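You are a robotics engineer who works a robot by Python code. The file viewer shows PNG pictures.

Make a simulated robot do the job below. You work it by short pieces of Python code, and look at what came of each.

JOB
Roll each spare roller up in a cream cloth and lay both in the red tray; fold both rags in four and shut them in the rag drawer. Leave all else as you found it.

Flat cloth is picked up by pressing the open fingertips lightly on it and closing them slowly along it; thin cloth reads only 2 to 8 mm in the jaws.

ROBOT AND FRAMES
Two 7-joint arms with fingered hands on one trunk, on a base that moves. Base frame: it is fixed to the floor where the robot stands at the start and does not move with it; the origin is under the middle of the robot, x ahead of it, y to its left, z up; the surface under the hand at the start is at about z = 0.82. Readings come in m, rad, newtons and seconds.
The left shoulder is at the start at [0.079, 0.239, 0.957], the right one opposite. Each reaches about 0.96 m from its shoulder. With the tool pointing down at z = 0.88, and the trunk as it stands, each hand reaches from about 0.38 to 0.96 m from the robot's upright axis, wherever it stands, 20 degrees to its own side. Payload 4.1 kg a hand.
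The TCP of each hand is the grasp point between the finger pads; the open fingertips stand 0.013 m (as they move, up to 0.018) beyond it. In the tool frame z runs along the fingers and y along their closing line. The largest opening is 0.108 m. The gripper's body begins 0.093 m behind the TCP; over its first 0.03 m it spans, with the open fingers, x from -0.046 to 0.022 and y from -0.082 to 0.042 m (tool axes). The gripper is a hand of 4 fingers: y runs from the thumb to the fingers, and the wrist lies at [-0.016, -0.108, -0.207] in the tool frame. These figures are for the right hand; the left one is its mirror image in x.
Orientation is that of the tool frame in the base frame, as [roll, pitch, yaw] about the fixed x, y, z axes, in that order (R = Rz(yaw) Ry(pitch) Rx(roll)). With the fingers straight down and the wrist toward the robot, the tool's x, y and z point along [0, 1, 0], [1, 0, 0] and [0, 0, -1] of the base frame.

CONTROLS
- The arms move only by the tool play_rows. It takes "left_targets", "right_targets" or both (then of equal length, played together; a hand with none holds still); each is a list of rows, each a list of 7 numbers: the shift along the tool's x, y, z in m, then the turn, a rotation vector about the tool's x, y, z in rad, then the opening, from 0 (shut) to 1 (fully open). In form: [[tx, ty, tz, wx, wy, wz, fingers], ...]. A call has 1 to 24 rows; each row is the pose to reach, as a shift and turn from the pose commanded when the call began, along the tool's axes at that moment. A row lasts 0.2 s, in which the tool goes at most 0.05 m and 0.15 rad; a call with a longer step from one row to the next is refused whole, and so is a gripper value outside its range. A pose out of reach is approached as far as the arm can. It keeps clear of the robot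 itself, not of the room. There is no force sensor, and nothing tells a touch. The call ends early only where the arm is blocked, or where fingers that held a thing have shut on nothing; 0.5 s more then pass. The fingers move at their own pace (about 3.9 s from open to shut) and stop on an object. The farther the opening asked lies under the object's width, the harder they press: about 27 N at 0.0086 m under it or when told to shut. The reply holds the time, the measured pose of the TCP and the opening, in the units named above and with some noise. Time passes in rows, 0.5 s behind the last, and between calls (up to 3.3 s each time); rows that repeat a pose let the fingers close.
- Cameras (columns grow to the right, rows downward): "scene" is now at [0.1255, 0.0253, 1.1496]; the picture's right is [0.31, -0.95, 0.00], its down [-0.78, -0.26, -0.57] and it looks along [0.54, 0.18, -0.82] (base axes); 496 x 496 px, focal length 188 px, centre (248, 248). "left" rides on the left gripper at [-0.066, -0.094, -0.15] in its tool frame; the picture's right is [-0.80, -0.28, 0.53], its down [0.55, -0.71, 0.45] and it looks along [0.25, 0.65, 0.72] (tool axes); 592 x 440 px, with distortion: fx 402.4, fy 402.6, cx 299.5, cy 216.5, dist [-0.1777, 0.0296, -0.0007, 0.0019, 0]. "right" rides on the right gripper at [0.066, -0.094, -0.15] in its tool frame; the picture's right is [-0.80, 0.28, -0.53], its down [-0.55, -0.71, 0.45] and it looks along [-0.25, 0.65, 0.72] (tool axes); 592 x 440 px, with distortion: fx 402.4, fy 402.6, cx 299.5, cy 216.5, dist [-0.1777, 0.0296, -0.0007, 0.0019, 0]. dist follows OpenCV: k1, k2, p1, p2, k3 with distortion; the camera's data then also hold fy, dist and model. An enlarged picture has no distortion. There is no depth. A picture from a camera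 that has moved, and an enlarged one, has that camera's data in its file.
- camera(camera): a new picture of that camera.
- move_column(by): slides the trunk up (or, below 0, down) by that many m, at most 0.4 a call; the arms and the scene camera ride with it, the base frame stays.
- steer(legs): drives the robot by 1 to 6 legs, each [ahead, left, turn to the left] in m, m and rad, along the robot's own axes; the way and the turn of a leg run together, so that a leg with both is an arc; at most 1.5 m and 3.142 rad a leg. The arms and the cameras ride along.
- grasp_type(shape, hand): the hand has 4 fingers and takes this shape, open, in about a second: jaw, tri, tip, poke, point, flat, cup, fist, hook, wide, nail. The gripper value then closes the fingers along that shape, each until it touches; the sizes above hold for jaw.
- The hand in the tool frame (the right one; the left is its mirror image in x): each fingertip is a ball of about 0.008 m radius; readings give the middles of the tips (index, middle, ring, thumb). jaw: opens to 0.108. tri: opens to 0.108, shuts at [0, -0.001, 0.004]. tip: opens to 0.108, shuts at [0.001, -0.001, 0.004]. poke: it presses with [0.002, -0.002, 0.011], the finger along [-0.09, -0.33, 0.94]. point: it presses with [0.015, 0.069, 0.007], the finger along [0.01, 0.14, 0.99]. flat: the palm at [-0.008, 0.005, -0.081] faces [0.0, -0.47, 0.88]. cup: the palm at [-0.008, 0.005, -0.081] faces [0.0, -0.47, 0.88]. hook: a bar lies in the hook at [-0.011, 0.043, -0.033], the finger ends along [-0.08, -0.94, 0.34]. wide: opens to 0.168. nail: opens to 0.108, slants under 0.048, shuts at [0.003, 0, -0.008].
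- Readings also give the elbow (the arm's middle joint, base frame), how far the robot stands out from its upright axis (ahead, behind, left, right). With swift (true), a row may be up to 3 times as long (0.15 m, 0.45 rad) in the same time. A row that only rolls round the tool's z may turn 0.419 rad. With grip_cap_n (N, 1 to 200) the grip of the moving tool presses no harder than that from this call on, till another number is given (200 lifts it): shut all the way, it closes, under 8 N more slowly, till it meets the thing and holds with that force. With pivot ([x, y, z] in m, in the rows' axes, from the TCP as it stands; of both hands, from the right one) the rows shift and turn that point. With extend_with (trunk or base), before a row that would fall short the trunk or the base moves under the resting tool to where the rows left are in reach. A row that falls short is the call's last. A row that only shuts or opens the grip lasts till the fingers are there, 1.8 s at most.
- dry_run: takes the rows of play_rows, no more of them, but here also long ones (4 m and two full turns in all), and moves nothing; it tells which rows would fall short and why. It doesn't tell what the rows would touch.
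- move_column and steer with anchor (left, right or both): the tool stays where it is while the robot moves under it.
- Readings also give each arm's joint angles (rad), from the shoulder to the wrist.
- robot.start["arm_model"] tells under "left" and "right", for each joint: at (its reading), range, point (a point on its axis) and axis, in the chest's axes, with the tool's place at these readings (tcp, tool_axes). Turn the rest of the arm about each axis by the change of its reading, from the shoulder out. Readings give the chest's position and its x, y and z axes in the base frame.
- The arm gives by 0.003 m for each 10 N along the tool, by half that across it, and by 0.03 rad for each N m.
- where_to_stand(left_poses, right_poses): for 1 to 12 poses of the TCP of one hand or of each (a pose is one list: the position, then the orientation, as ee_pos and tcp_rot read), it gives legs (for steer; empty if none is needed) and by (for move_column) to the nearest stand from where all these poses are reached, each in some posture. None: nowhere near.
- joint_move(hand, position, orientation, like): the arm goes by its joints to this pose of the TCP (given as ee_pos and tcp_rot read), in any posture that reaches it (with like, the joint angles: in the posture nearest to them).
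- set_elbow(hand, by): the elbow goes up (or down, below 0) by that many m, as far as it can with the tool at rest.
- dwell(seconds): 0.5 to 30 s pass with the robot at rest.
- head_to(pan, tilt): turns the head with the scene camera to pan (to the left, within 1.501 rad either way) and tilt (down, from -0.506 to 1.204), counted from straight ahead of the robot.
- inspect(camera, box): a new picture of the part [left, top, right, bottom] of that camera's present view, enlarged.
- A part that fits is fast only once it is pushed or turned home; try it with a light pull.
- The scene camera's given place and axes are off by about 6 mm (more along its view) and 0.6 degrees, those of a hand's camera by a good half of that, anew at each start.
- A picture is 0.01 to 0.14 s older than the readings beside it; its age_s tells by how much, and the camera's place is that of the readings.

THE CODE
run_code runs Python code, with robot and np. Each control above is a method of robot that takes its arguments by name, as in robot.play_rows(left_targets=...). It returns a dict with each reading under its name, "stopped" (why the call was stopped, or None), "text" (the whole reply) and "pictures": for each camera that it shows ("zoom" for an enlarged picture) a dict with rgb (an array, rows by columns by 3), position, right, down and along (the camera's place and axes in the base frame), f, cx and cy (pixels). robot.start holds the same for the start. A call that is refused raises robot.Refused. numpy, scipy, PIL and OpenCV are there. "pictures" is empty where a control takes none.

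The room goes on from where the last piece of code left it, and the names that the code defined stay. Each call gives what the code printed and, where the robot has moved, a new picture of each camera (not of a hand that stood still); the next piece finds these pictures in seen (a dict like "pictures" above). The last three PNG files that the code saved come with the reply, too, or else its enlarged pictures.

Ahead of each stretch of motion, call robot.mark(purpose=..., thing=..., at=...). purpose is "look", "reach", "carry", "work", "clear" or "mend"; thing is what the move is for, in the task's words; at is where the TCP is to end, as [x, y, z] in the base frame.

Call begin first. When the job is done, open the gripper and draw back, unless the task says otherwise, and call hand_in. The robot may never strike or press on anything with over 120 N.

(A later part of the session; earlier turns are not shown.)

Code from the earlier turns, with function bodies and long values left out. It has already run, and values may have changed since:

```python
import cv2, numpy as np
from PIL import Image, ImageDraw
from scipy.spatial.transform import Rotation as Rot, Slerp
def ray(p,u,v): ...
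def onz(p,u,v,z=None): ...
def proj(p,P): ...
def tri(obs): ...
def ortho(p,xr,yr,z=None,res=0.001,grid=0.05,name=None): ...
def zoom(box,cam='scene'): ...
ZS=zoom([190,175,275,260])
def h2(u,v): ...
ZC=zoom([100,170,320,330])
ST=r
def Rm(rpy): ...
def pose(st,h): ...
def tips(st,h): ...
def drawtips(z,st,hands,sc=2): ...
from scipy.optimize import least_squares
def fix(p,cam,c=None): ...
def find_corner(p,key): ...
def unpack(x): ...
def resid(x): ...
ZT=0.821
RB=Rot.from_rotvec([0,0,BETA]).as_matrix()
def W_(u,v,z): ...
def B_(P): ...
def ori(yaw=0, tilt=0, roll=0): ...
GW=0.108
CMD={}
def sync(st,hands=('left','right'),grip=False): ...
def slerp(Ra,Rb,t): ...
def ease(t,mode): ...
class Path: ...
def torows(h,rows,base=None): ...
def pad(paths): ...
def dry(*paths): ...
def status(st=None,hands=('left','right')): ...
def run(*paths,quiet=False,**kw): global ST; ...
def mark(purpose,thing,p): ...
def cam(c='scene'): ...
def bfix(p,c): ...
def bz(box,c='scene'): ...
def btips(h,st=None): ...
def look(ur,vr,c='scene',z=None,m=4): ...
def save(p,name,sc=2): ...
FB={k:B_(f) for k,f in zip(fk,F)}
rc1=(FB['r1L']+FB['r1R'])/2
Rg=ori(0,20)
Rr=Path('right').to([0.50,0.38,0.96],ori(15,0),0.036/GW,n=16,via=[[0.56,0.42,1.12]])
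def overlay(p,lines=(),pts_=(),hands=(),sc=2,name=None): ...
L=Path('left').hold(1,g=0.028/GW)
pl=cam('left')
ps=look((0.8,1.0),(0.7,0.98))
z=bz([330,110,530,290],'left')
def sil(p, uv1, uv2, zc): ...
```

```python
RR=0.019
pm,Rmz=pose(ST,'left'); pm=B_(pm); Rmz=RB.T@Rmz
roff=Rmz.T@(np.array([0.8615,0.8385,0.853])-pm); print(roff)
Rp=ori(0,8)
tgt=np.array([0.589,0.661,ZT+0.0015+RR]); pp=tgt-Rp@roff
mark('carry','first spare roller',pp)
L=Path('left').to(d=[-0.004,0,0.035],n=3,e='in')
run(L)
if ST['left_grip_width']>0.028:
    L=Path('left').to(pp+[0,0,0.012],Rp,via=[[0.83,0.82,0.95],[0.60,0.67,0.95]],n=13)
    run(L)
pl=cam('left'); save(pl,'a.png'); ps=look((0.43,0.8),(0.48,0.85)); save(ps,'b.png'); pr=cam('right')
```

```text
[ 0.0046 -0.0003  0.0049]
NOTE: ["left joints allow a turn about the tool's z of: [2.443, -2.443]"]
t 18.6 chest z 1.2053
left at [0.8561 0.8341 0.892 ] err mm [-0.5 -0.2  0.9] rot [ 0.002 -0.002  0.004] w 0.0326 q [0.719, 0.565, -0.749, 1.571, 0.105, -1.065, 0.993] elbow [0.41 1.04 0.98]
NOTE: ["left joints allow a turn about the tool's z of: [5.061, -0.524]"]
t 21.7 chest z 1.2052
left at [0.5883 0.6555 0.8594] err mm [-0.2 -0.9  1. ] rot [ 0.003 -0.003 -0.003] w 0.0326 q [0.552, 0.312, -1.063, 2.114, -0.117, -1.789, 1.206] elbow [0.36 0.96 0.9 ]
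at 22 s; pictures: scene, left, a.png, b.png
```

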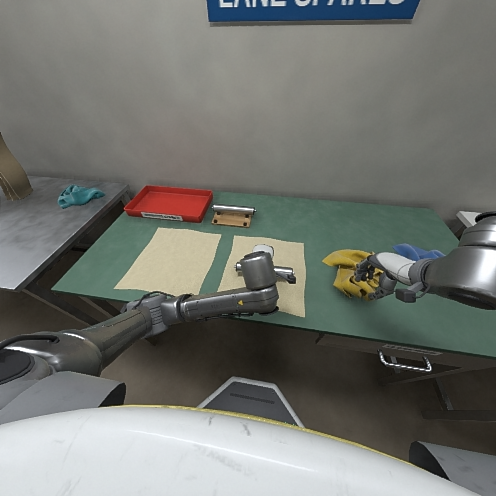

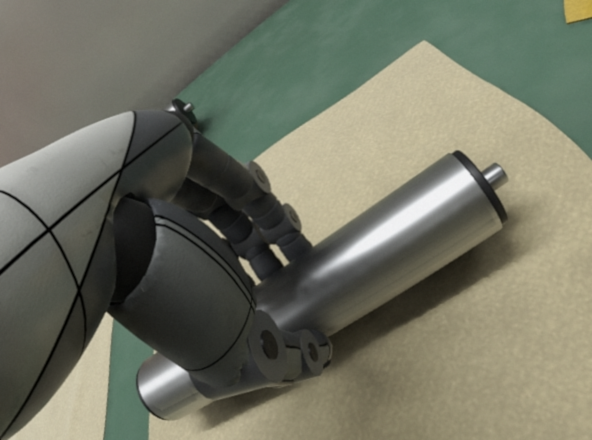

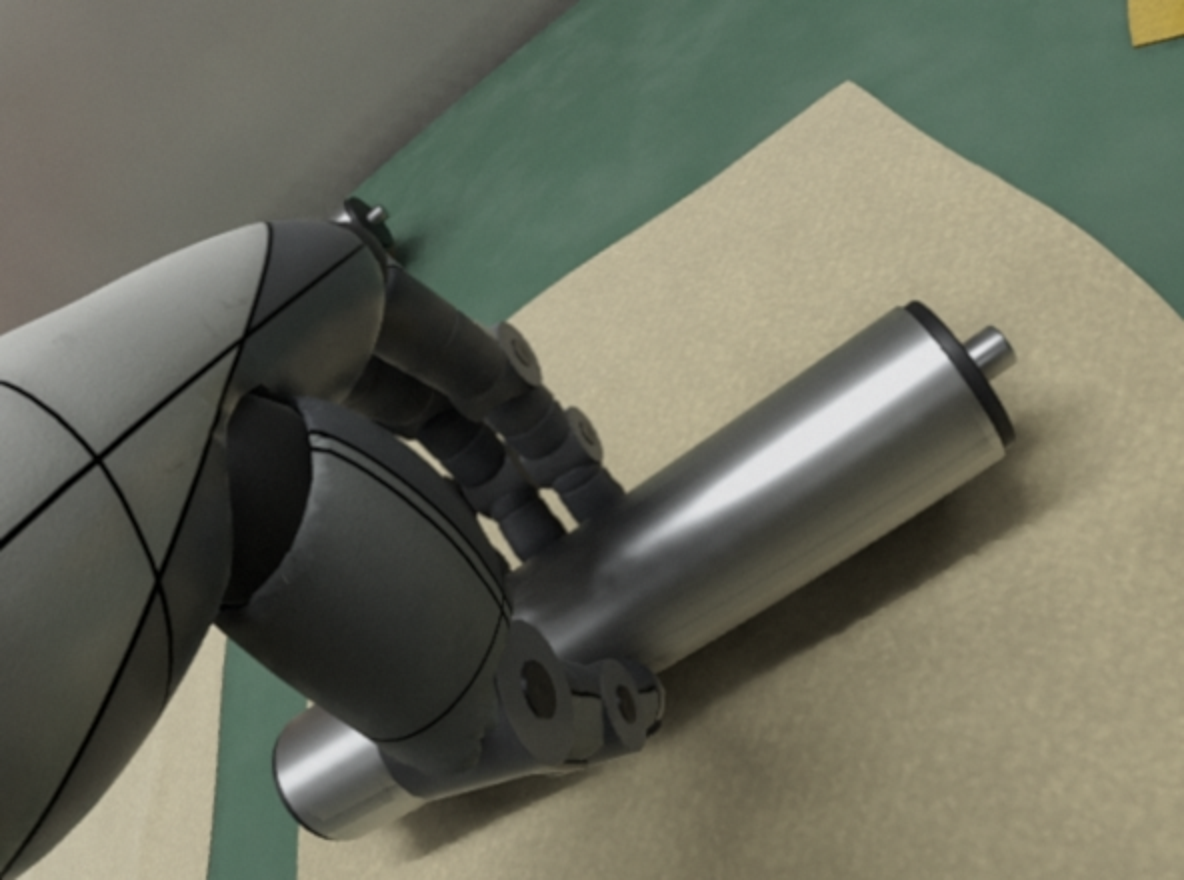

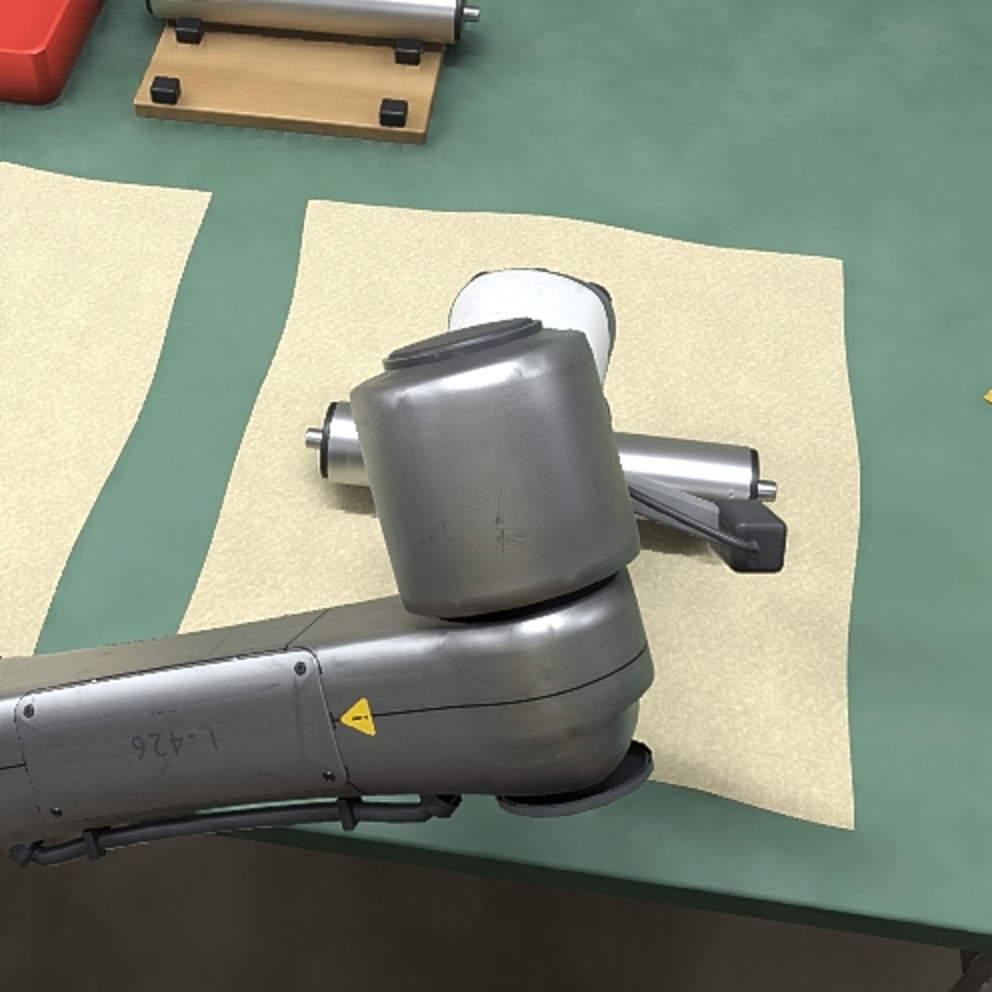

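```python
AM=robot.start['arm_model']
def fk_(h,q):
    m=AM[h]; R=np.eye(3); t=np.zeros(3); J=[]
    for i in range(7):
        a=np.array(m['axis'][i]); a/=np.linalg.norm(a); pt=np.array(m['point'][i])
        J.append(R@pt+t)
        Ri=Rot.from_rotvec(a*(q[i]-m['at'][i])).as_matrix(); t=R@(pt-Ri@pt)+t; R=R@Ri
    T=np.array(m['tool_axes']).T
    return R@np.array(m['tcp'])+t,R@T,np.array(J)
def chest(st=None):
    st=st or ST; return B_(st['chest position']),RB.T@np.array(st['chest axes']).T
def fkb(h,q,ch=None):
    c,Rc=ch or chest(); p,R,J=fk_(h,q); return c+Rc@p,Rc@R,c+J@Rc.T
def ik(h,p,R,q0,ez=None,ch=None):
    lo,hi=np.array(AM[h]['range']).T
    def f(q):
        a,b,J=fkb(h,q,ch); r=[*(a-p)*10,*Rot.from_matrix(b@R.T).as_rotvec()*2,*(q-q0)*0.003]
        if ez is not None: r.append((J[3][2]-ez)*0.5)
        return r
    s=least_squares(f,np.clip(q0,lo+1e-3,hi-1e-3),bounds=(lo,hi)); a,b,J=fkb(h,s.x,ch)
    return s.x,np.linalg.norm(a-p),np.linalg.norm(Rot.from_matrix(b@R.T).as_rotvec()),J[3],np.min(np.minimum(s.x-lo,hi-s.x))
for h in('left','right'):
    a,b,J=fkb(h,ST[h+'_joint angles']); print(a,B_(ST[h+'_ee_pos']),J[3])
A,e=tri([(pl,*h2(1003,343)),(ps,*h2(775,490))]); print(A,e, onz(ps,*h2(306,437),A[2]))
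for h,s in(('left',1),('right',-1)):
  for nm,p,R in [('place',[0.589,0.657,0.846],ori(0,8)),('pinch',[0.48,0.661+s*0.1,0.832],ori(-s*15,0)),('pinch0',[0.48,0.661+s*0.11,0.832],ori(0,0)),('flat',[0.56,0.661+s*0.06,0.79],ori(-s*15,28)),('flat2',[0.85,0.661+s*0.06,0.79],ori(-s*15,28))]:
    q=np.array(ST[h+'_joint angles'])
    for ez in (0.95,1.05,1.15,1.25):
        q,e1,e2,el,mg=ik(h,np.array(p),R,q,ez); print(h,nm,ez,q.round(2),round(e1,3),round(e2,2),el.round(2),round(mg,2))
```

```text
[0.5862 0.6542 0.8615] [0.5883 0.6555 0.8594] [0.3562 0.9565 0.8988]
[0.4961 0.3777 0.9615] [0.4992 0.379  0.9604] [0.2606 0.0446 1.2614]
[0.5954 0.5474 0.8459] [0.00020417413712007582, 0.00020417413712019275] [0.5925 0.7706 0.8459]
left place 0.95 [ 0.71  0.46 -1.25  2.12  0.02 -1.74  1.48] 0.0 0.0 [0.4  1.   0.95] 0.26
left place 1.05 [ 1.02  0.58 -1.56  2.17  0.21 -1.67  1.85] 0.0 0.0 [0.47 1.01 1.05] 0.34
left place 1.15 [ 1.32  0.59 -1.87  2.19  0.33 -1.55  2.17] 0.0 0.0 [0.51 0.99 1.15] 0.32
left place 1.25 [ 1.63  0.5  -2.18  2.2   0.41 -1.37  2.5 ] 0.0 0.0 [0.53 0.93 1.25] 0.31
left pinch 0.95 [ 0.43  0.77 -1.17  2.49  0.08 -1.59  1.2 ] 0.0 0.0 [0.3  1.12 0.95] 0.02
left pinch 1.05 [ 0.78  0.93 -1.57  2.5   0.09 -1.48  1.58] 0.0 0.0 [0.38 1.14 1.05] 0.01
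left pinch 1.15 [ 1.18  0.94 -2.01  2.5   0.06 -1.36  1.94] 0.0 0.0 [0.45 1.12 1.15] 0.01
left pinch 1.25 [ 1.56  0.79 -2.44  2.47 -0.01 -1.25  2.37] 0.0 0.0 [0.5  1.04 1.25] 0.04
left pinch0 0.95 [ 0.48  0.74 -1.25  2.49  0.02 -1.78  1.47] 0.0 0.0 [0.31 1.11 0.95] 0.03
left pinch0 1.05 [ 0.84  0.88 -1.63  2.51  0.12 -1.68  1.85] 0.0 0.0 [0.4  1.12 1.05] 0.0
left pinch0 1.15 [ 1.24  0.87 -2.06  2.51  0.16 -1.55  2.23] 0.002 0.0 [0.47 1.09 1.16] 0.0
left pinch0 1.25 [ 1.59  0.71 -2.43  2.51  0.16 -1.41  2.6 ] 0.0 0.0 [0.51 1.01 1.25] 0.0
left flat 0.95 [ 0.48  0.76 -1.43  2.09 -0.61 -1.18  1.6 ] 0.0 0.0 [0.31 1.11 0.95] 0.42
left flat 1.05 [ 0.93  0.78 -1.95  2.11 -0.54 -1.39  2.04] 0.0 0.0 [0.42 1.09 1.05] 0.41
left flat 1.15 [ 1.35  0.58 -2.45  2.13 -0.38 -1.57  2.52] 0.0 0.0 [0.51 0.99 1.15] 0.12
left flat 1.25 [ 1.45  0.5  -2.57  2.13 -0.32 -1.61  2.67] 0.0 0.0 [0.53 0.96 1.17] 0.0
left flat2 0.95 [ 0.7   0.44 -0.98  1.27 -0.23 -0.59  1.25] 0.0 0.0 [0.4  0.99 0.95] 0.84
left flat2 1.05 [ 1.    0.61 -1.56  1.26 -0.32 -0.62  1.93] 0.0 0.0 [0.47 1.02 1.05] 1.0
left flat2 1.15 [ 1.35  0.56 -2.16  1.26 -0.34 -0.68  2.55] 0.0 0.0 [0.52 0.98 1.15] 0.4
left flat2 1.25 [ 1.55  0.42 -2.57  1.26 -0.31 -0.73  2.96] 0.0 0.0 [0.53 0.91 1.2 ] 0.0
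right place 0.95 [ 0.91  0.48 -1.06  2.02 -2.86  1.72 -1.78] 0.0 0.0 [0.46 0.31 1.01] 0.0
right place 1.05 [ 1.02  0.51 -1.18  2.01 -2.79  1.69 -1.65] 0.0 0.0 [0.48 0.31 1.05] 0.08
right place 1.15 [ 1.32  0.52 -1.5   1.98 -2.61  1.55 -1.32] 0.0 0.0 [0.52 0.33 1.15] 0.26
right place 1.25 [ 1.64  0.43 -1.83  1.95 -2.45  1.36 -1.  ] 0.0 0.0 [0.54 0.4  1.25] 0.41
right pinch 0.95 [ 0.5   0.69 -0.78  2.37 -2.75  1.64 -2.21] 0.0 0.0 [0.33 0.2  0.95] 0.11
right pinch 1.05 [ 0.84  0.82 -1.15  2.36 -2.67  1.53 -1.83] 0.0 0.0 [0.41 0.18 1.05] 0.15
right pinch 1.15 [ 1.21  0.83 -1.54  2.35 -2.63  1.41 -1.48] 0.0 0.0 [0.48 0.22 1.15] 0.16
right pinch 1.25 [ 1.57  0.69 -1.93  2.35 -2.63  1.28 -1.08] 0.0 0.0 [0.52 0.3  1.25] 0.17
right pinch0 0.95 [ 0.54  0.66 -0.83  2.39 -2.84  1.83 -1.96] 0.0 0.0 [0.35 0.21 0.95] 0.02
right pinch0 1.05 [ 0.89  0.77 -1.2   2.36 -2.69  1.74 -1.57] 0.0 0.0 [0.43 0.2  1.05] 0.15
right pinch0 1.15 [ 1.24  0.76 -1.58  2.34 -2.59  1.6  -1.22] 0.0 0.0 [0.49 0.24 1.15] 0.17
right pinch0 1.25 [ 1.59  0.61 -1.95  2.32 -2.52  1.42 -0.84] 0.0 0.0 [0.53 0.33 1.25] 0.19
right flat 0.95 [ 1.8  -0.1  -2.56  2.1  -2.86  1.62 -0.11] 0.001 0.0 [0.49 0.59 1.23] 0.0
right flat 1.05 [ 1.8  -0.1  -2.55  2.1  -2.86  1.61 -0.11] 0.0 0.0 [0.49 0.59 1.23] 0.0
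right flat 1.15 [ 1.8  -0.1  -2.55  2.1  -2.86  1.61 -0.11] 0.0 0.0 [0.49 0.59 1.23] 0.0
right flat 1.25 [ 1.81 -0.11 -2.56  2.1  -2.85  1.61 -0.09] 0.0 0.0 [0.49 0.59 1.23] 0.0
right flat2 0.95 [ 0.6   0.22 -0.3   1.22 -2.86  0.59 -3.  ] 0.002 0.04 [0.38 0.36 0.91] 0.0
right flat2 1.05 [ 0.6   0.22 -0.3   1.22 -2.86  0.59 -3.  ] 0.002 0.04 [0.38 0.36 0.91] 0.0
right flat2 1.15 [ 0.6   0.22 -0.3   1.22 -2.86  0.59 -3.  ] 0.002 0.04 [0.38 0.36 0.91] 0.0
right flat2 1.25 [ 0.77  0.43 -0.69  1.22 -2.86  0.58 -2.53] 0.003 0.06 [0.43 0.3  0.97] 0.0
at 22 s; pictures: none, as the robot has not moved
```

```python
ST=robot.set_elbow(hand='left',by=0.17); status(ST,['left'])
L=Path('left').to(pp+[0,0,-0.0015],n=4,e='out')
run(L); print(btips('left'))
pl=cam('left'); save(pl,'a.png')
```

```text
left at [0.5878 0.6563 0.8592] err mm [-0.8 -0.1  0.8] rot [ 0.002 -0.002 -0.002] w 0.0326 q [1.061, 0.583, -1.576, 2.203, 0.241, -1.7, 1.874] elbow [0.48 1.01 1.06]
NOTE: ["left joints allow a turn about the tool's z of: [4.014, -1.047]"]
t 24.4 chest z 1.2054
left at [0.588  0.6554 0.847 ] err mm [-0.5 -1.   2.1] rot [ 0.003  0.    -0.003] w 0.0326 q [1.042, 0.574, -1.587, 2.178, 0.22, -1.682, 1.873] elbow [0.47 1.01 1.06]
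[[0.6116 0.6466 0.8455]
 [0.6133 0.6652 0.8464]
 [0.6109 0.6833 0.8498]
 [0.5628 0.658  0.8403]]
at 24 s; pictures: scene, left, a.png
```

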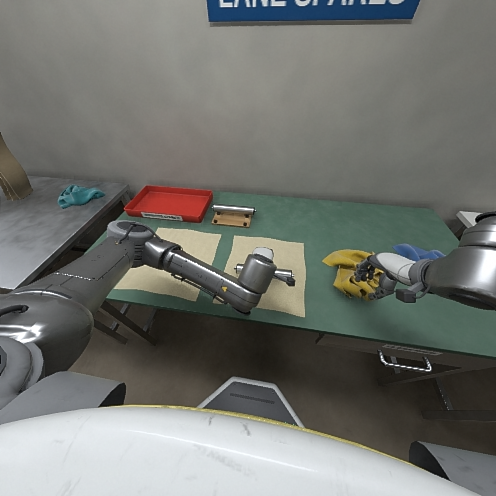

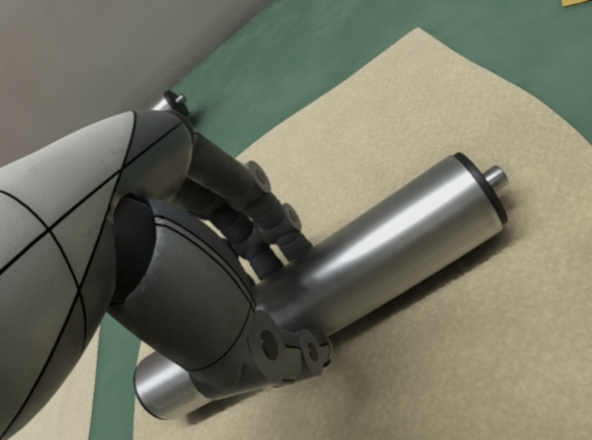

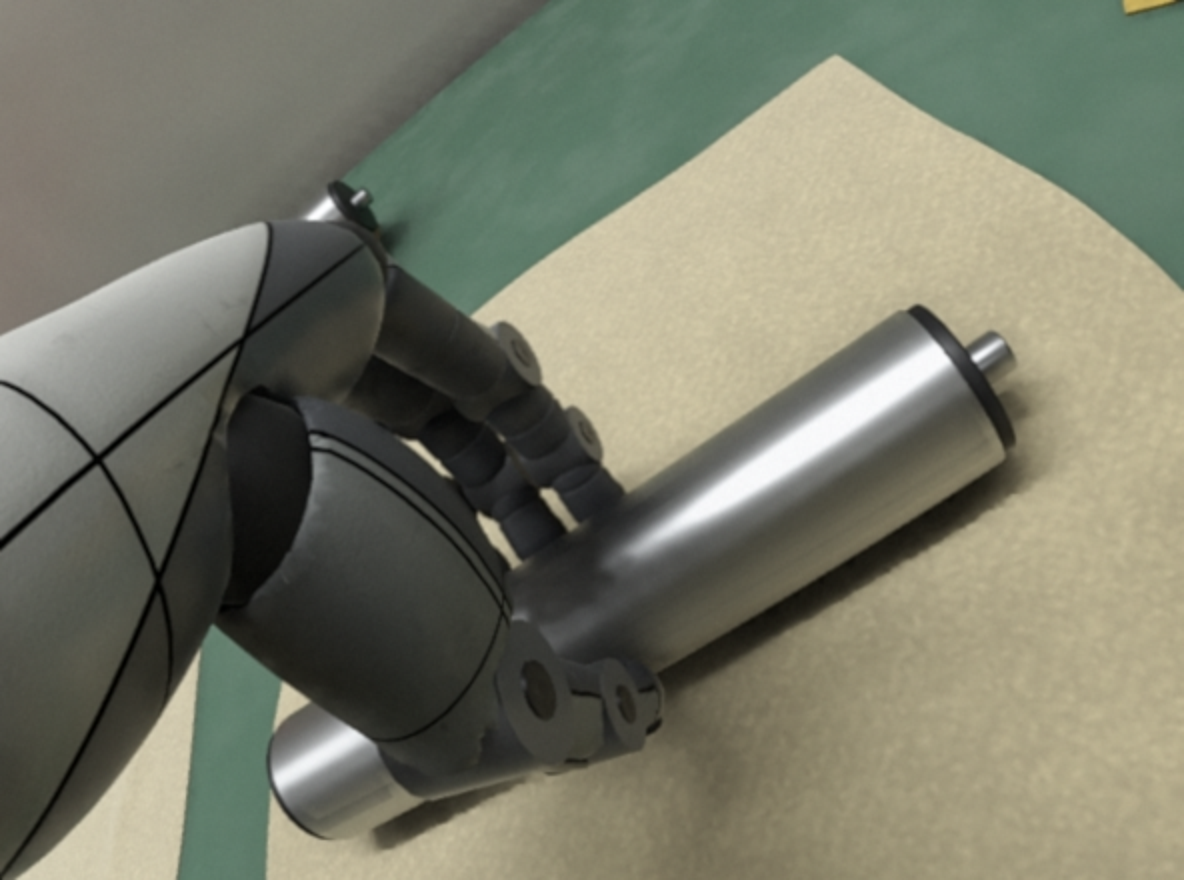

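```python
mark('clear','first spare roller',[0.53,0.74,0.91])
L=Path('left').to(g=0.040/GW,n=3).to(g=0.056/GW,n=3).to(d=[0,0,0.04],n=3,e='in').to([0.51,0.775,0.90],ori(-10,-1),0.036/GW,via=[[0.58,0.67,0.93]],n=7,e='out')
run(L)
ps=look((0.43,0.8),(0.48,0.85)); ortho(ps,(0.38,0.85),(0.45,0.9),res=0.0006,name='a.png')
ortho(bfix(ZC,'scene'),(0.38,1.1),(0.45,1.4),res=0.0008,name='b.png')
c,Rc=chest()
for dz in(0,0.06,0.1):
  for nm,p,R in [('pinch',[0.485,0.761,0.832],ori(-10,0)),('flat2',[0.85,0.72,0.79],ori(0,28))]:
    print(dz,nm,ik('left',np.array(p),R,np.array(ST['left_joint angles']),1.1,(c+[0,0,dz],Rc)))
  print(ik('right',np.array([0.485,0.561,0.832]),ori(10,0),np.array(ST['left_joint angles']),1.1,(c+[0,0,dz],Rc)))
```

```text
NOTE: ["left joints allow a turn about the tool's z of: [4.887, 0.0]"]
t 29.0 chest z 1.2056
left at [0.509  0.7747 0.9019] err mm [-1.  -0.3  1.9] rot [-0.005 -0.001 -0.   ] w 0.0371 q [0.283, 0.342, -0.668, 2.517, 0.084, -1.979, 0.71] elbow [0.27 0.99 0.86]
0 pinch (array([ 0.996 ,  0.9244, -1.7907,  2.494 ,  0.1123, -1.4841,  1.8425]), np.float64(8.974655144252547e-07), np.float64(5.021367215363755e-06), array([0.4202, 1.1266, 1.0996]), np.float64(0.01923832666262637))
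0 flat2 (array([ 1.2072,  0.5256, -1.8901,  1.3081, -0.0675, -0.9566,  2.1921]), np.float64(1.734539505786195e-06), np.float64(8.688599907777414e-06), array([0.5017, 0.9775, 1.0994]), np.float64(0.675486553306075))
(array([ 1.0698,  0.828 , -1.832 ,  2.4725,  0.1602, -1.5357,  1.9126]), np.float64(8.890481410707541e-07), np.float64(5.040523274292885e-06), array([0.4485, 0.1997, 1.0996]), np.float64(0.04080246813920274))
0.06 pinch (array([ 0.8001,  0.8763, -1.7172,  2.3477, -0.004 , -1.4196,  1.7501]), np.float64(8.366465208327947e-07), np.float64(4.7846766898566e-06), array([0.3849, 1.1281, 1.0996]), np.float64(0.1655272203406133))
0.06 flat2 (array([ 1.0601,  0.439 , -1.8013,  1.1035, -0.1934, -0.8734,  2.1848]), np.float64(2.0529556362911384e-06), np.float64(9.94368407387279e-06), array([0.4799, 0.9608, 1.0994]), np.float64(0.764342891863917))
(array([ 0.8832,  0.7907, -1.7807,  2.3281,  0.0356, -1.4743,  1.8225]), np.float64(8.440949415835862e-07), np.float64(4.883977549651063e-06), array([0.4147, 0.1953, 1.0996]), np.float64(0.18518281547709003))
0.1 pinch (array([ 0.6572,  0.8375, -1.6338,  2.2396, -0.0716, -1.3596,  1.6681]), np.float64(7.829174485751904e-07), np.float64(4.580762214843976e-06), array([0.3525, 1.1265, 1.0996]), np.float64(0.27366776927172864))
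0.1 flat2 (array([ 0.9587,  0.3626, -1.7146,  0.926 , -0.307 , -0.7877,  2.1865]), np.float64(2.472835879661058e-06), np.float64(1.1433339304344257e-05), array([0.4595, 0.942 , 1.0995]), np.float64(0.763993602296958))
(array([ 0.7457,  0.762 , -1.7119,  2.2208, -0.0388, -1.4165,  1.7431]), np.float64(8.01387071155495e-07), np.float64(4.711178792671466e-06), array([0.3834, 0.1941, 1.0996]), np.float64(0.2925071210080552))
at 29 s; pictures: scene, left, a.png, b.png
```

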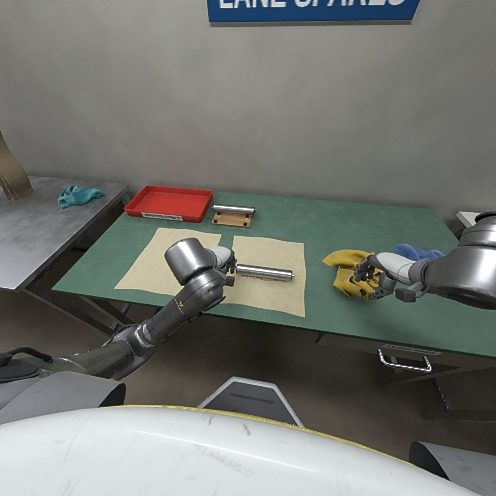

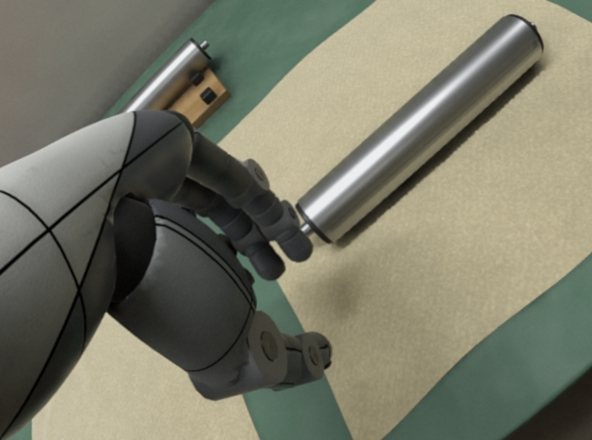

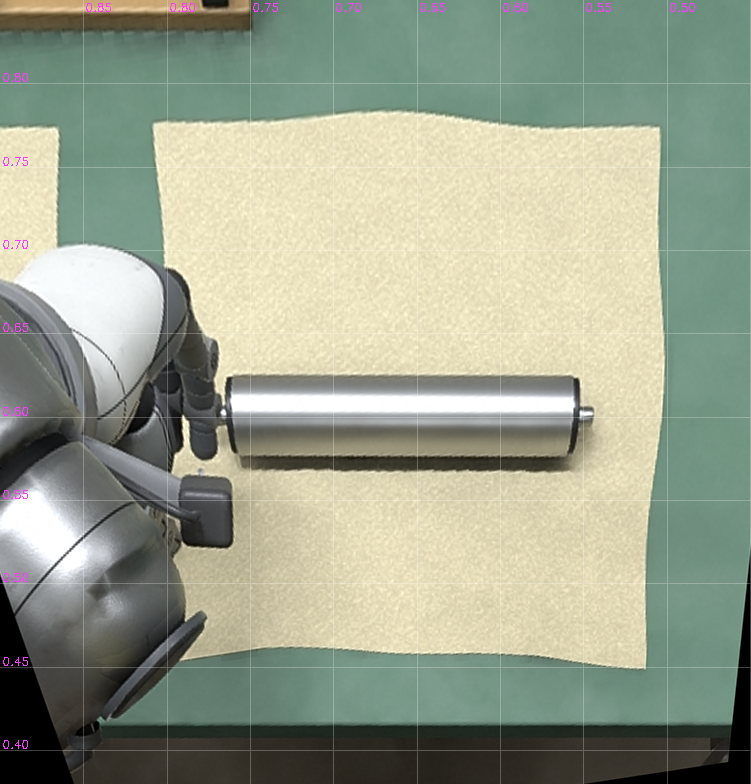

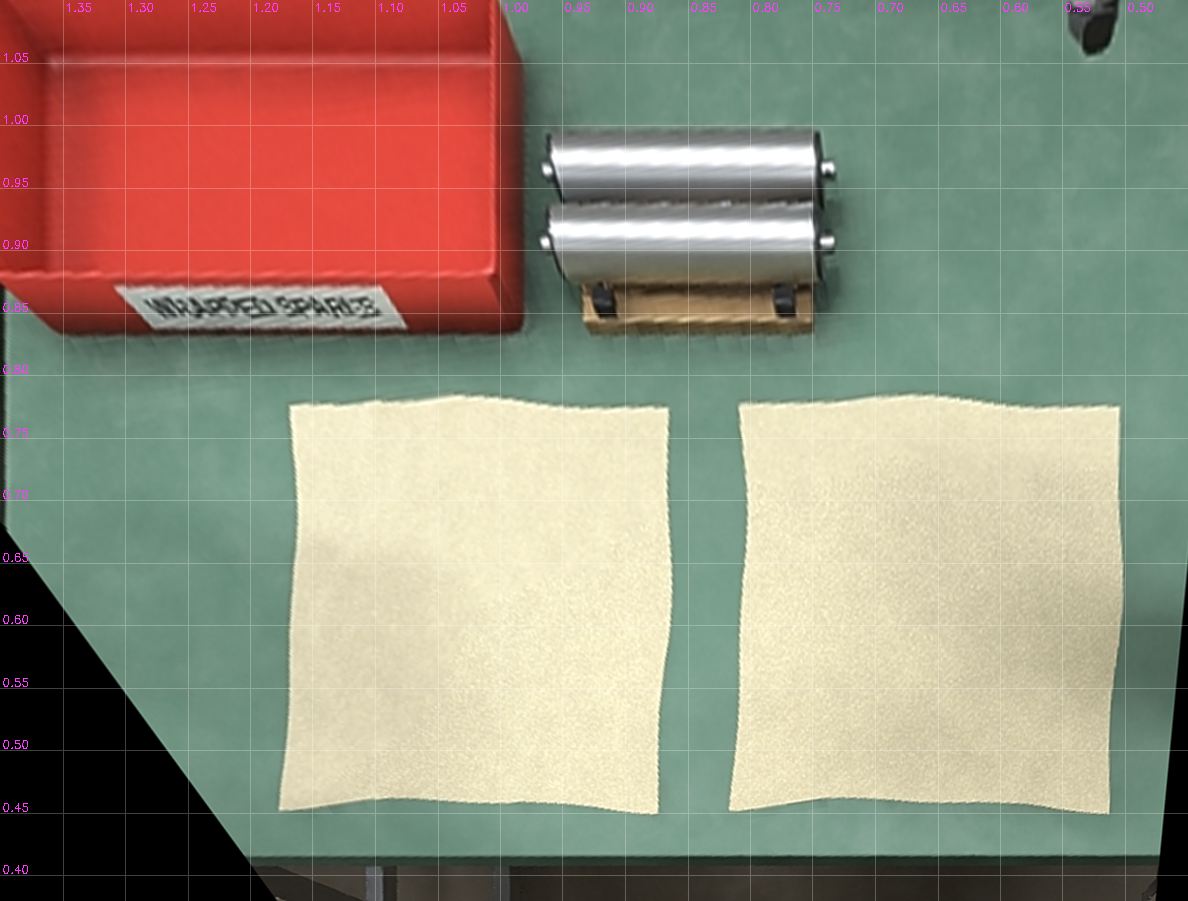

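```python
def rpy(R): return [float(a) for a in Rot.from_matrix(RB@R).as_euler('xyz')]
mark('reach','near edge of the first cream cloth',[0.49,0.55,0.93])
ST=robot.move_column(by=0.09)
for h in CMD: CMD[h]=(CMD[h][0]+[0,0,0.09],CMD[h][1],CMD[h][2])
status()
tp=np.array([0.49,0.545,0.93]); tR=ori(10,-1)
q=ik('right',tp,tR,np.array([0.7,0.76,-1.5,2.2,0,-1.4,1.6]),1.05)[0]; print(q)
ST=robot.joint_move(hand='right',position=[float(a) for a in W_(*tp)],orientation=rpy(tR),like=[float(a) for a in q])
print(ST['stopped'],ST['t']); CMD['right']=(tp,tR,CMD['right'][2]); status()
```

```text
left at [0.5095 0.7742 0.9904] err mm [-0.5 -0.8  0.4] rot [-0.002  0.     0.002] w 0.0371 q [0.283, 0.34, -0.674, 2.515, 0.077, -1.981, 0.71] elbow [0.27 0.99 0.95]
right at [0.4993 0.3787 1.0495] err mm [-0.7 -1.3 -0.5] rot [-0.     0.002 -0.001] w 0.0357 q [0.97, 1.606, -1.051, 2.419, -2.122, 0.969, -2.122] elbow [0.26 0.05 1.36]
[ 0.5465  0.7416 -1.2372  2.4736  0.1302 -1.6902  1.3521]
None 34.8
left at [0.5092 0.7749 0.9911] err mm [-0.8 -0.1  1.1] rot [-0.002 -0.001  0.002] w 0.0371 q [0.284, 0.339, -0.674, 2.517, 0.077, -1.984, 0.71] elbow [0.27 0.99 0.95]
right at [0.4907 0.5452 0.9297] err mm [ 0.7  0.2 -0.3] rot [-0.002 -0.002  0.002] w 0.0357 q [0.511, 0.726, -1.204, 2.48, 0.113, -1.703, 1.312] elbow [0.33 0.19 1.04]
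at 35 s; pictures: scene, right, left
```

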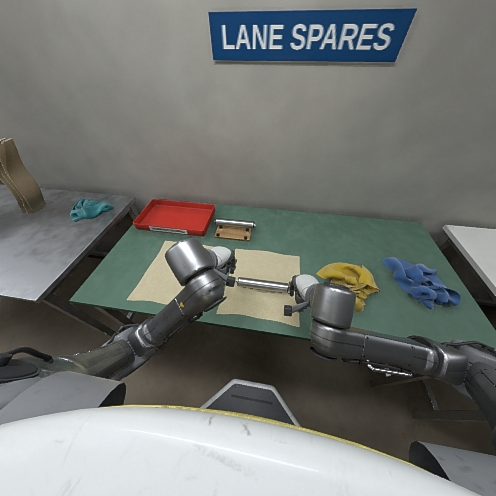

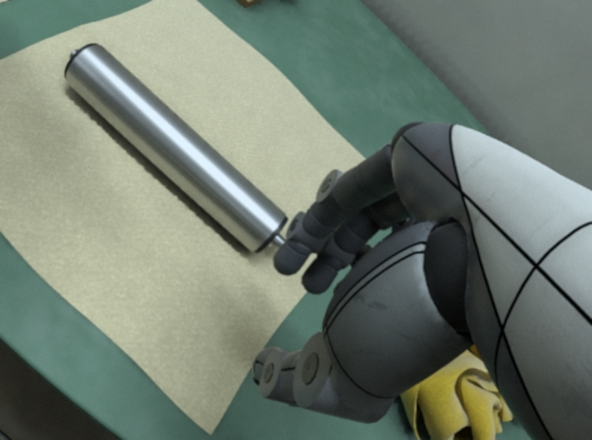

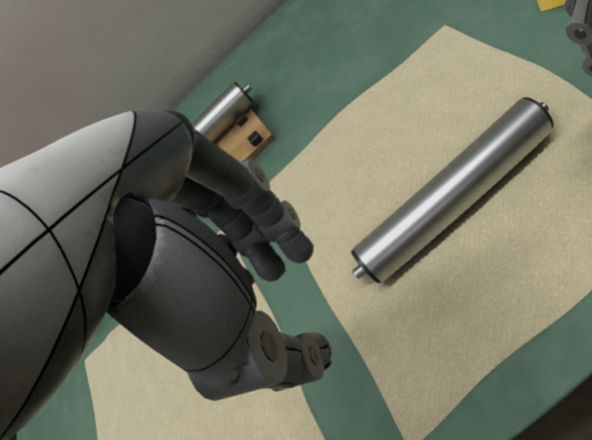

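```python
RL_=ori(-10,-1); RR_=ori(10,-1)
mark('reach','near edge of the first cream cloth',[0.493,0.758,0.832])
L=Path('left').to([0.494,0.758,0.842],RL_,n=7).to(d=[0,0,-0.0105],n=3,e='out')
Rr=Path('right').to([0.489,0.564,0.842],RR_,n=7).to(d=[0,0,-0.0105],n=3,e='out')
run(L,Rr); print(btips('left'),btips('right')); print(ST['left_fingertips'],ST['right_fingertips'])
def handzoom(name='a.png',bl=(200,200,460,420),br=(132,200,392,420)):
    a=bz(bl,'left'); b=bz(br,'right')
    Wd=Image.new('RGB',(1184,444)); Wd.paste(Image.fromarray(a['rgb']),(0,0)); Wd.paste(Image.fromarray(b['rgb']),(592,0)); Wd.save(name); return a,b
handzoom();
```

```text
NOTE: ["left joints allow a turn about the tool's z of: [5.585, -0.698]", "right joints allow a turn about the tool's z of: [0.873, -1.571]"]
t 37.1 chest z 1.2956
left at [0.4932 0.7583 0.8338] err mm [-0.8  0.3  2.3] rot [-0.003 -0.003  0.002] w 0.0371 q [0.019, 0.393, -0.833, 2.215, -0.15, -1.454, 0.75] elbow [0.16 1.01 0.93]
right at [0.4893 0.5646 0.8336] err mm [0.3 0.6 2.1] rot [-0.001 -0.004  0.002] w 0.036 q [0.41, 0.663, -1.304, 2.231, -0.065, -1.484, 1.33] elbow [0.29 0.21 1.01]
[[0.5171 0.7441 0.8285]
 [0.5206 0.7639 0.8294]
 [0.5233 0.7807 0.833 ]
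 [0.4669 0.7645 0.8314]] [[0.5132 0.5773 0.8291]
 [0.5168 0.5591 0.8288]
 [0.5201 0.5418 0.8332]
 [0.4637 0.558  0.8316]]
[[-0.0098, 0.0261, 0.005], [0.0103, 0.0261, 0.004], [0.0273, 0.0258, 0.0004], [0.0016, -0.0269, 0.0028]] [[0.0083, 0.0258, 0.0041], [-0.0102, 0.0262, 0.0045], [-0.0278, 0.0263, 0.0001], [-0.002, -0.0263, 0.0024]]
at 37 s; pictures: scene, right, left, a.png
```

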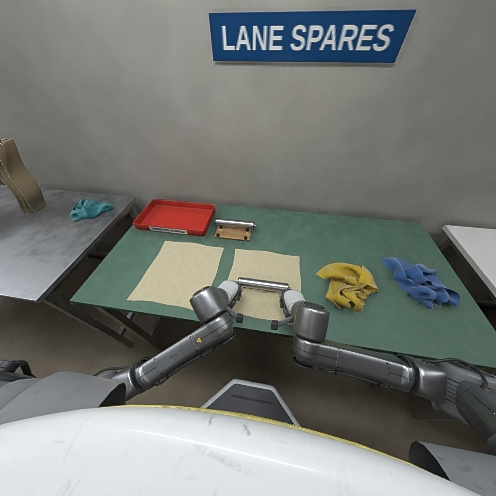

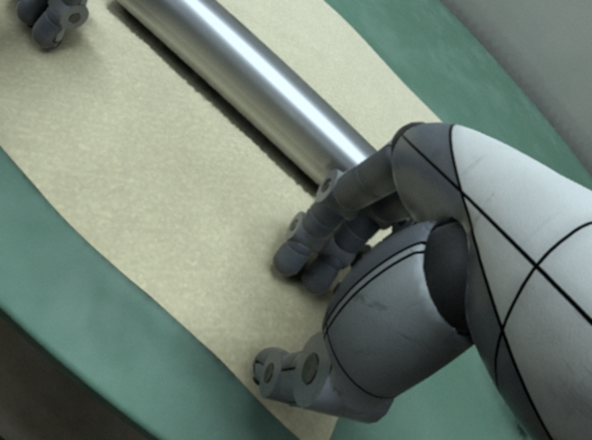

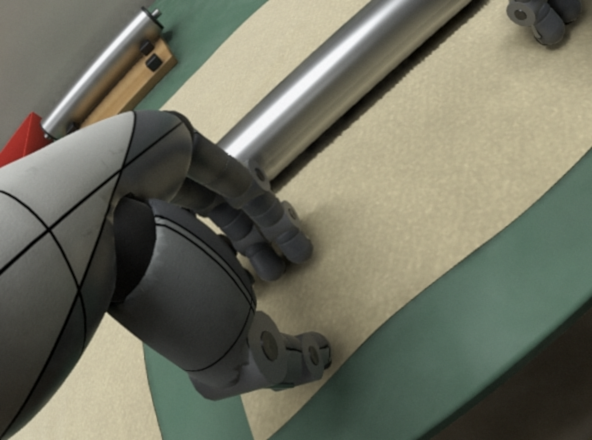

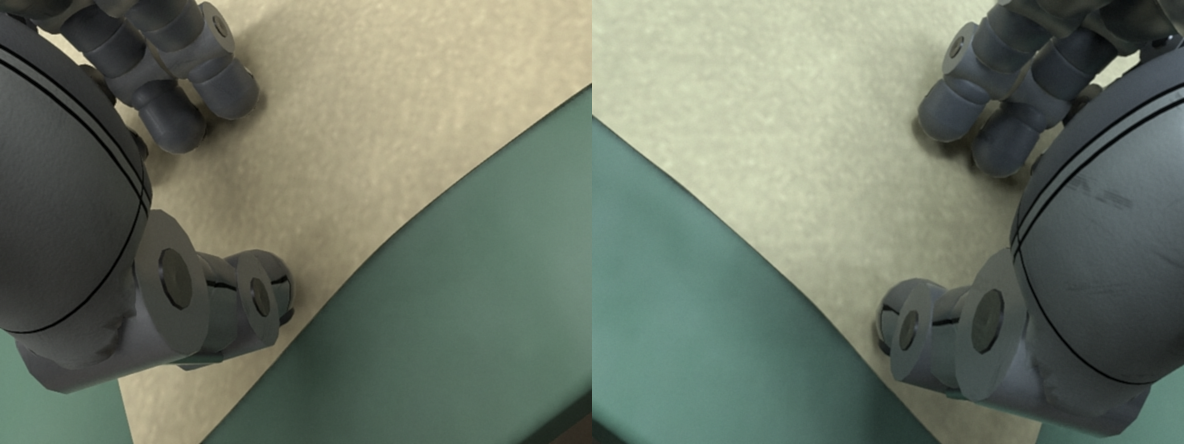

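```python
RL_=ori(-10,2); RR_=ori(10,2)
L=Path('left').to(d=[0,0,-0.002],R=RL_,n=2); Rr=Path('right').to(d=[0,0,-0.002],R=RR_,n=2)
run(L,Rr); print(btips('left'),btips('right')); print(ST['left_fingertips'],ST['right_fingertips'])
r=robot.camera(camera='left'); print(r.keys())
handzoom();
```

```text
NOTE: ["left joints allow a turn about the tool's z of: [5.585, -0.698]", "right joints allow a turn about the tool's z of: [0.873, -1.92]"]
t 38.0 chest z 1.2958
left at [0.4925 0.7581 0.8336] err mm [-1.5  0.1  4.1] rot [0.003 0.003 0.004] w 0.036 q [-0.003, 0.4, -0.843, 2.21, -0.201, -1.401, 0.761] elbow [0.15 1.01 0.93]
right at [0.4883 0.5645 0.8335] err mm [-0.7  0.5  4. ] rot [-0.005  0.007  0.003] w 0.0374 q [0.393, 0.667, -1.316, 2.224, -0.124, -1.461, 1.337] elbow [0.29 0.21 1.01]
[[0.5155 0.746  0.8295]
 [0.5201 0.7638 0.8304]
 [0.5226 0.7807 0.8341]
 [0.4669 0.7645 0.8293]] [[0.5115 0.5768 0.8298]
 [0.5161 0.5583 0.8308]
 [0.5191 0.5418 0.8342]
 [0.4637 0.558  0.8292]]
[[-0.0081, 0.0246, 0.0049], [0.0103, 0.0261, 0.004], [0.0273, 0.0258, 0.0004], [0.0019, -0.0264, 0.0035]] [[0.008, 0.0249, 0.0043], [-0.011, 0.0262, 0.0034], [-0.0278, 0.0263, 0.0001], [-0.0021, -0.0255, 0.0036]]
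dict_keys(['stopped', 'text', 'taken', 'pictures'])
at 38 s; pictures: scene, a.png
```

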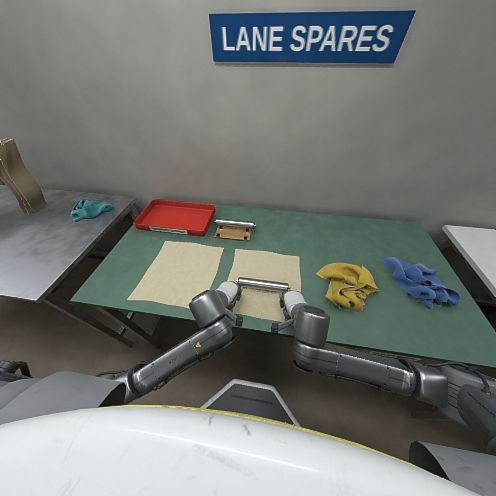

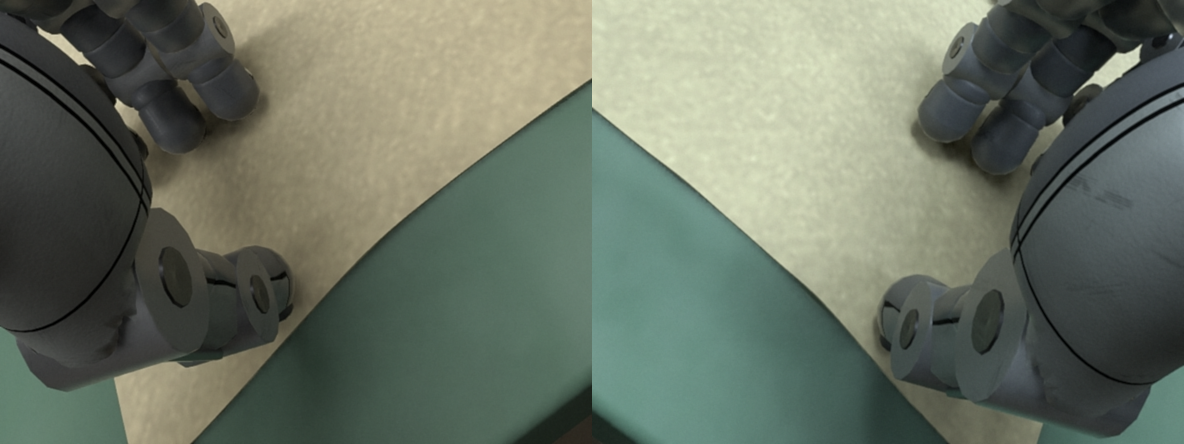

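```python
mark('work','near edge of the first cream cloth',[0.508,0.755,0.832])
def ydir(R): y=R[:,1].copy(); y[2]=0; return y/np.linalg.norm(y)
L=Path('left').to(d=ydir(RL_)*0.014+[0,0,0.0015],g=0,n=9,e='lin').hold(1)
Rr=Path('right').to(d=ydir(RR_)*0.014+[0,0,0.0015],g=0,n=9,e='lin').hold(1)
run(L,Rr,grip_cap_n=25); print(btips('left'),btips('right'))
handzoom(); save(look((0.43,0.8),(0.48,0.85)),'b.png')
```

```text
NOTE: ["left joints allow a turn about the tool's z of: [5.585, -0.698]", "right joints allow a turn about the tool's z of: [0.873, -1.92]"]
t 40.5 chest z 1.2958
left at [0.5068 0.7554 0.8343] err mm [-1.  -0.2  3.3] rot [0.002 0.002 0.002] w 0.0 q [0.024, 0.387, -0.831, 2.185, -0.183, -1.401, 0.756] elbow [0.16 1.01 0.93]
right at [0.5023 0.5666 0.8323] err mm [-0.5  0.1  1.3] rot [-0.005  0.003  0.002] w 0.0054 q [0.415, 0.661, -1.307, 2.197, -0.106, -1.445, 1.34] elbow [0.29 0.21 1.01]
[[0.5104 0.7445 0.8291]
 [0.5126 0.7635 0.8291]
 [0.5118 0.7814 0.8347]
 [0.5011 0.7556 0.8287]] [[0.5103 0.5794 0.8288]
 [0.5126 0.5576 0.8293]
 [0.513  0.5415 0.8324]
 [0.5013 0.5699 0.834 ]]
at 41 s; pictures: scene, right, left, a.png, b.png
```

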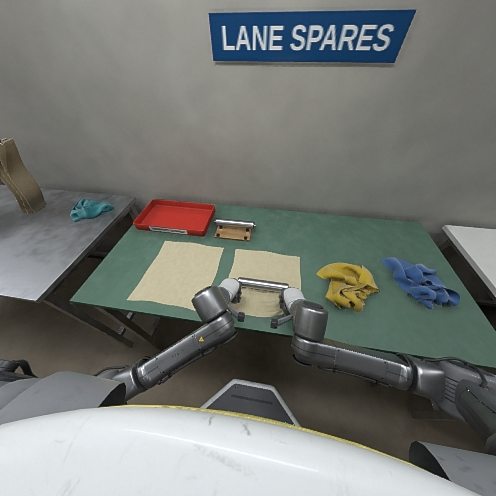

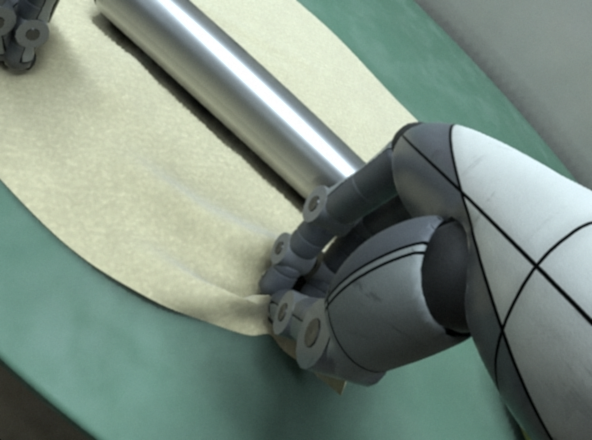

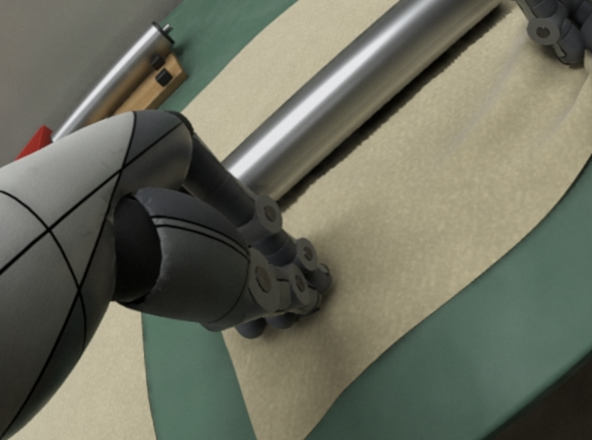

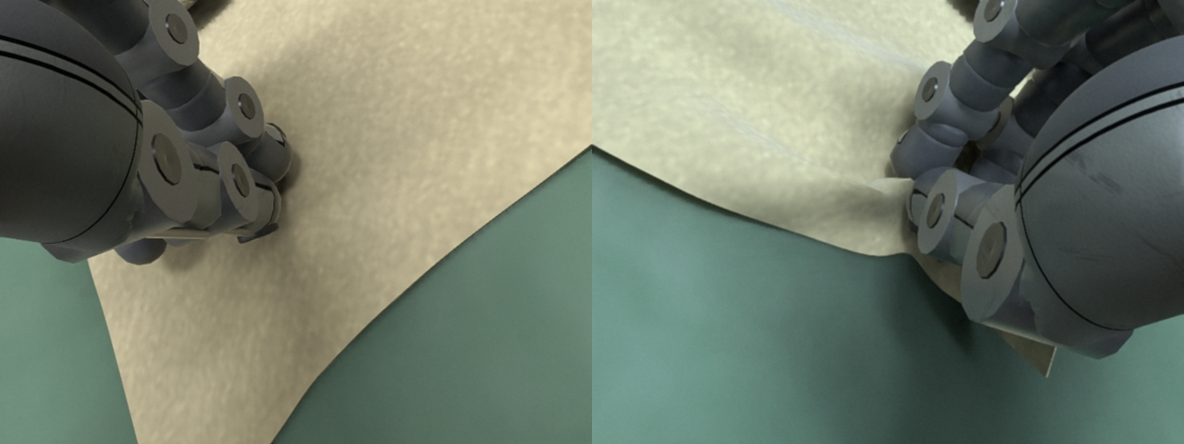

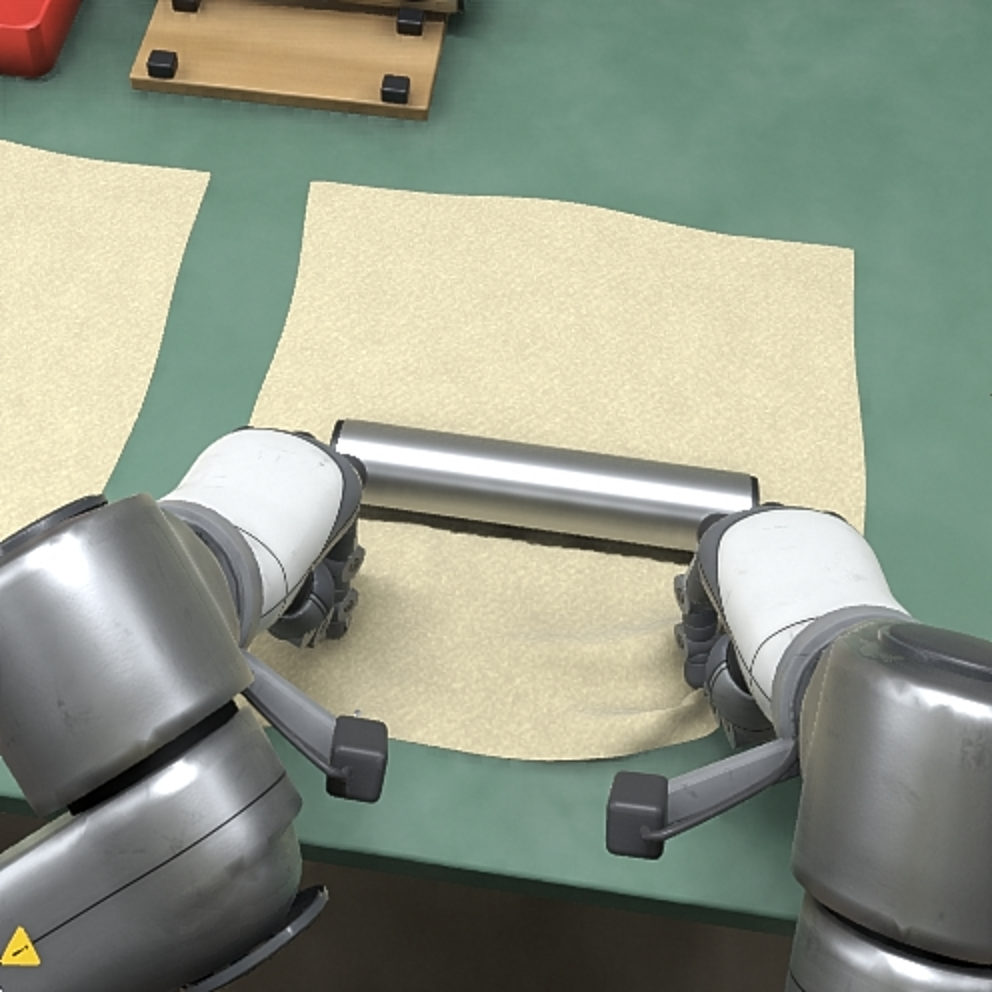

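```python
mark('mend','near edge of the first cream cloth',[0.508,0.752,0.832])
L=Path('left').to(d=[0,0,0.006],n=1).to([0.499,0.752,0.838],g=0.040/GW,n=7).to([0.499,0.752,0.8315],n=2,e='out').hold(1)
run(L); print(btips('left'))
a0=bz((200,200,460,420),'left')
L=Path('left').to(d=ydir(RL_)*0.005,g=0.022/GW,n=7,e='lin')
run(L); print(btips('left'))
a1=bz((200,200,460,420),'left')
def two(a,b,name='a.png'):
    Wd=Image.new('RGB',(a['rgb'].shape[1]+b['rgb'].shape[1],max(a['rgb'].shape[0],b['rgb'].shape[0]))); Wd.paste(Image.fromarray(a['rgb']),(0,0)); Wd.paste(Image.fromarray(b['rgb']),(a['rgb'].shape[1],0)); Wd.save(name)
two(a0,a1)
```

```text
NOTE: ["left joints allow a turn about the tool's z of: [5.585, -0.698]"]
t 44.8 chest z 1.2958
left at [0.4982 0.7521 0.8341] err mm [-0.8  0.1  2.6] rot [0.003 0.003 0.004] w 0.0384 q [0.01, 0.38, -0.843, 2.196, -0.202, -1.408, 0.757] elbow [0.15 1.01 0.93]
[[0.5242 0.7382 0.8307]
 [0.5274 0.7566 0.8315]
 [0.5308 0.7752 0.835 ]
 [0.4703 0.7591 0.8302]]
NOTE: ["left joints allow a turn about the tool's z of: [5.585, -0.698]"]
t 47.5 chest z 1.2957
left at [0.5026 0.7514 0.8338] err mm [-1.3  0.3  2.3] rot [0.003 0.003 0.002] w 0.0214 q [0.019, 0.377, -0.84, 2.187, -0.197, -1.408, 0.756] elbow [0.16 1.01 0.93]
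[[0.5201 0.7399 0.829 ]
 [0.5229 0.7578 0.8308]
 [0.5254 0.7761 0.8344]
 [0.4859 0.7558 0.8296]]
at 48 s; pictures: scene, right, left, a.png
```

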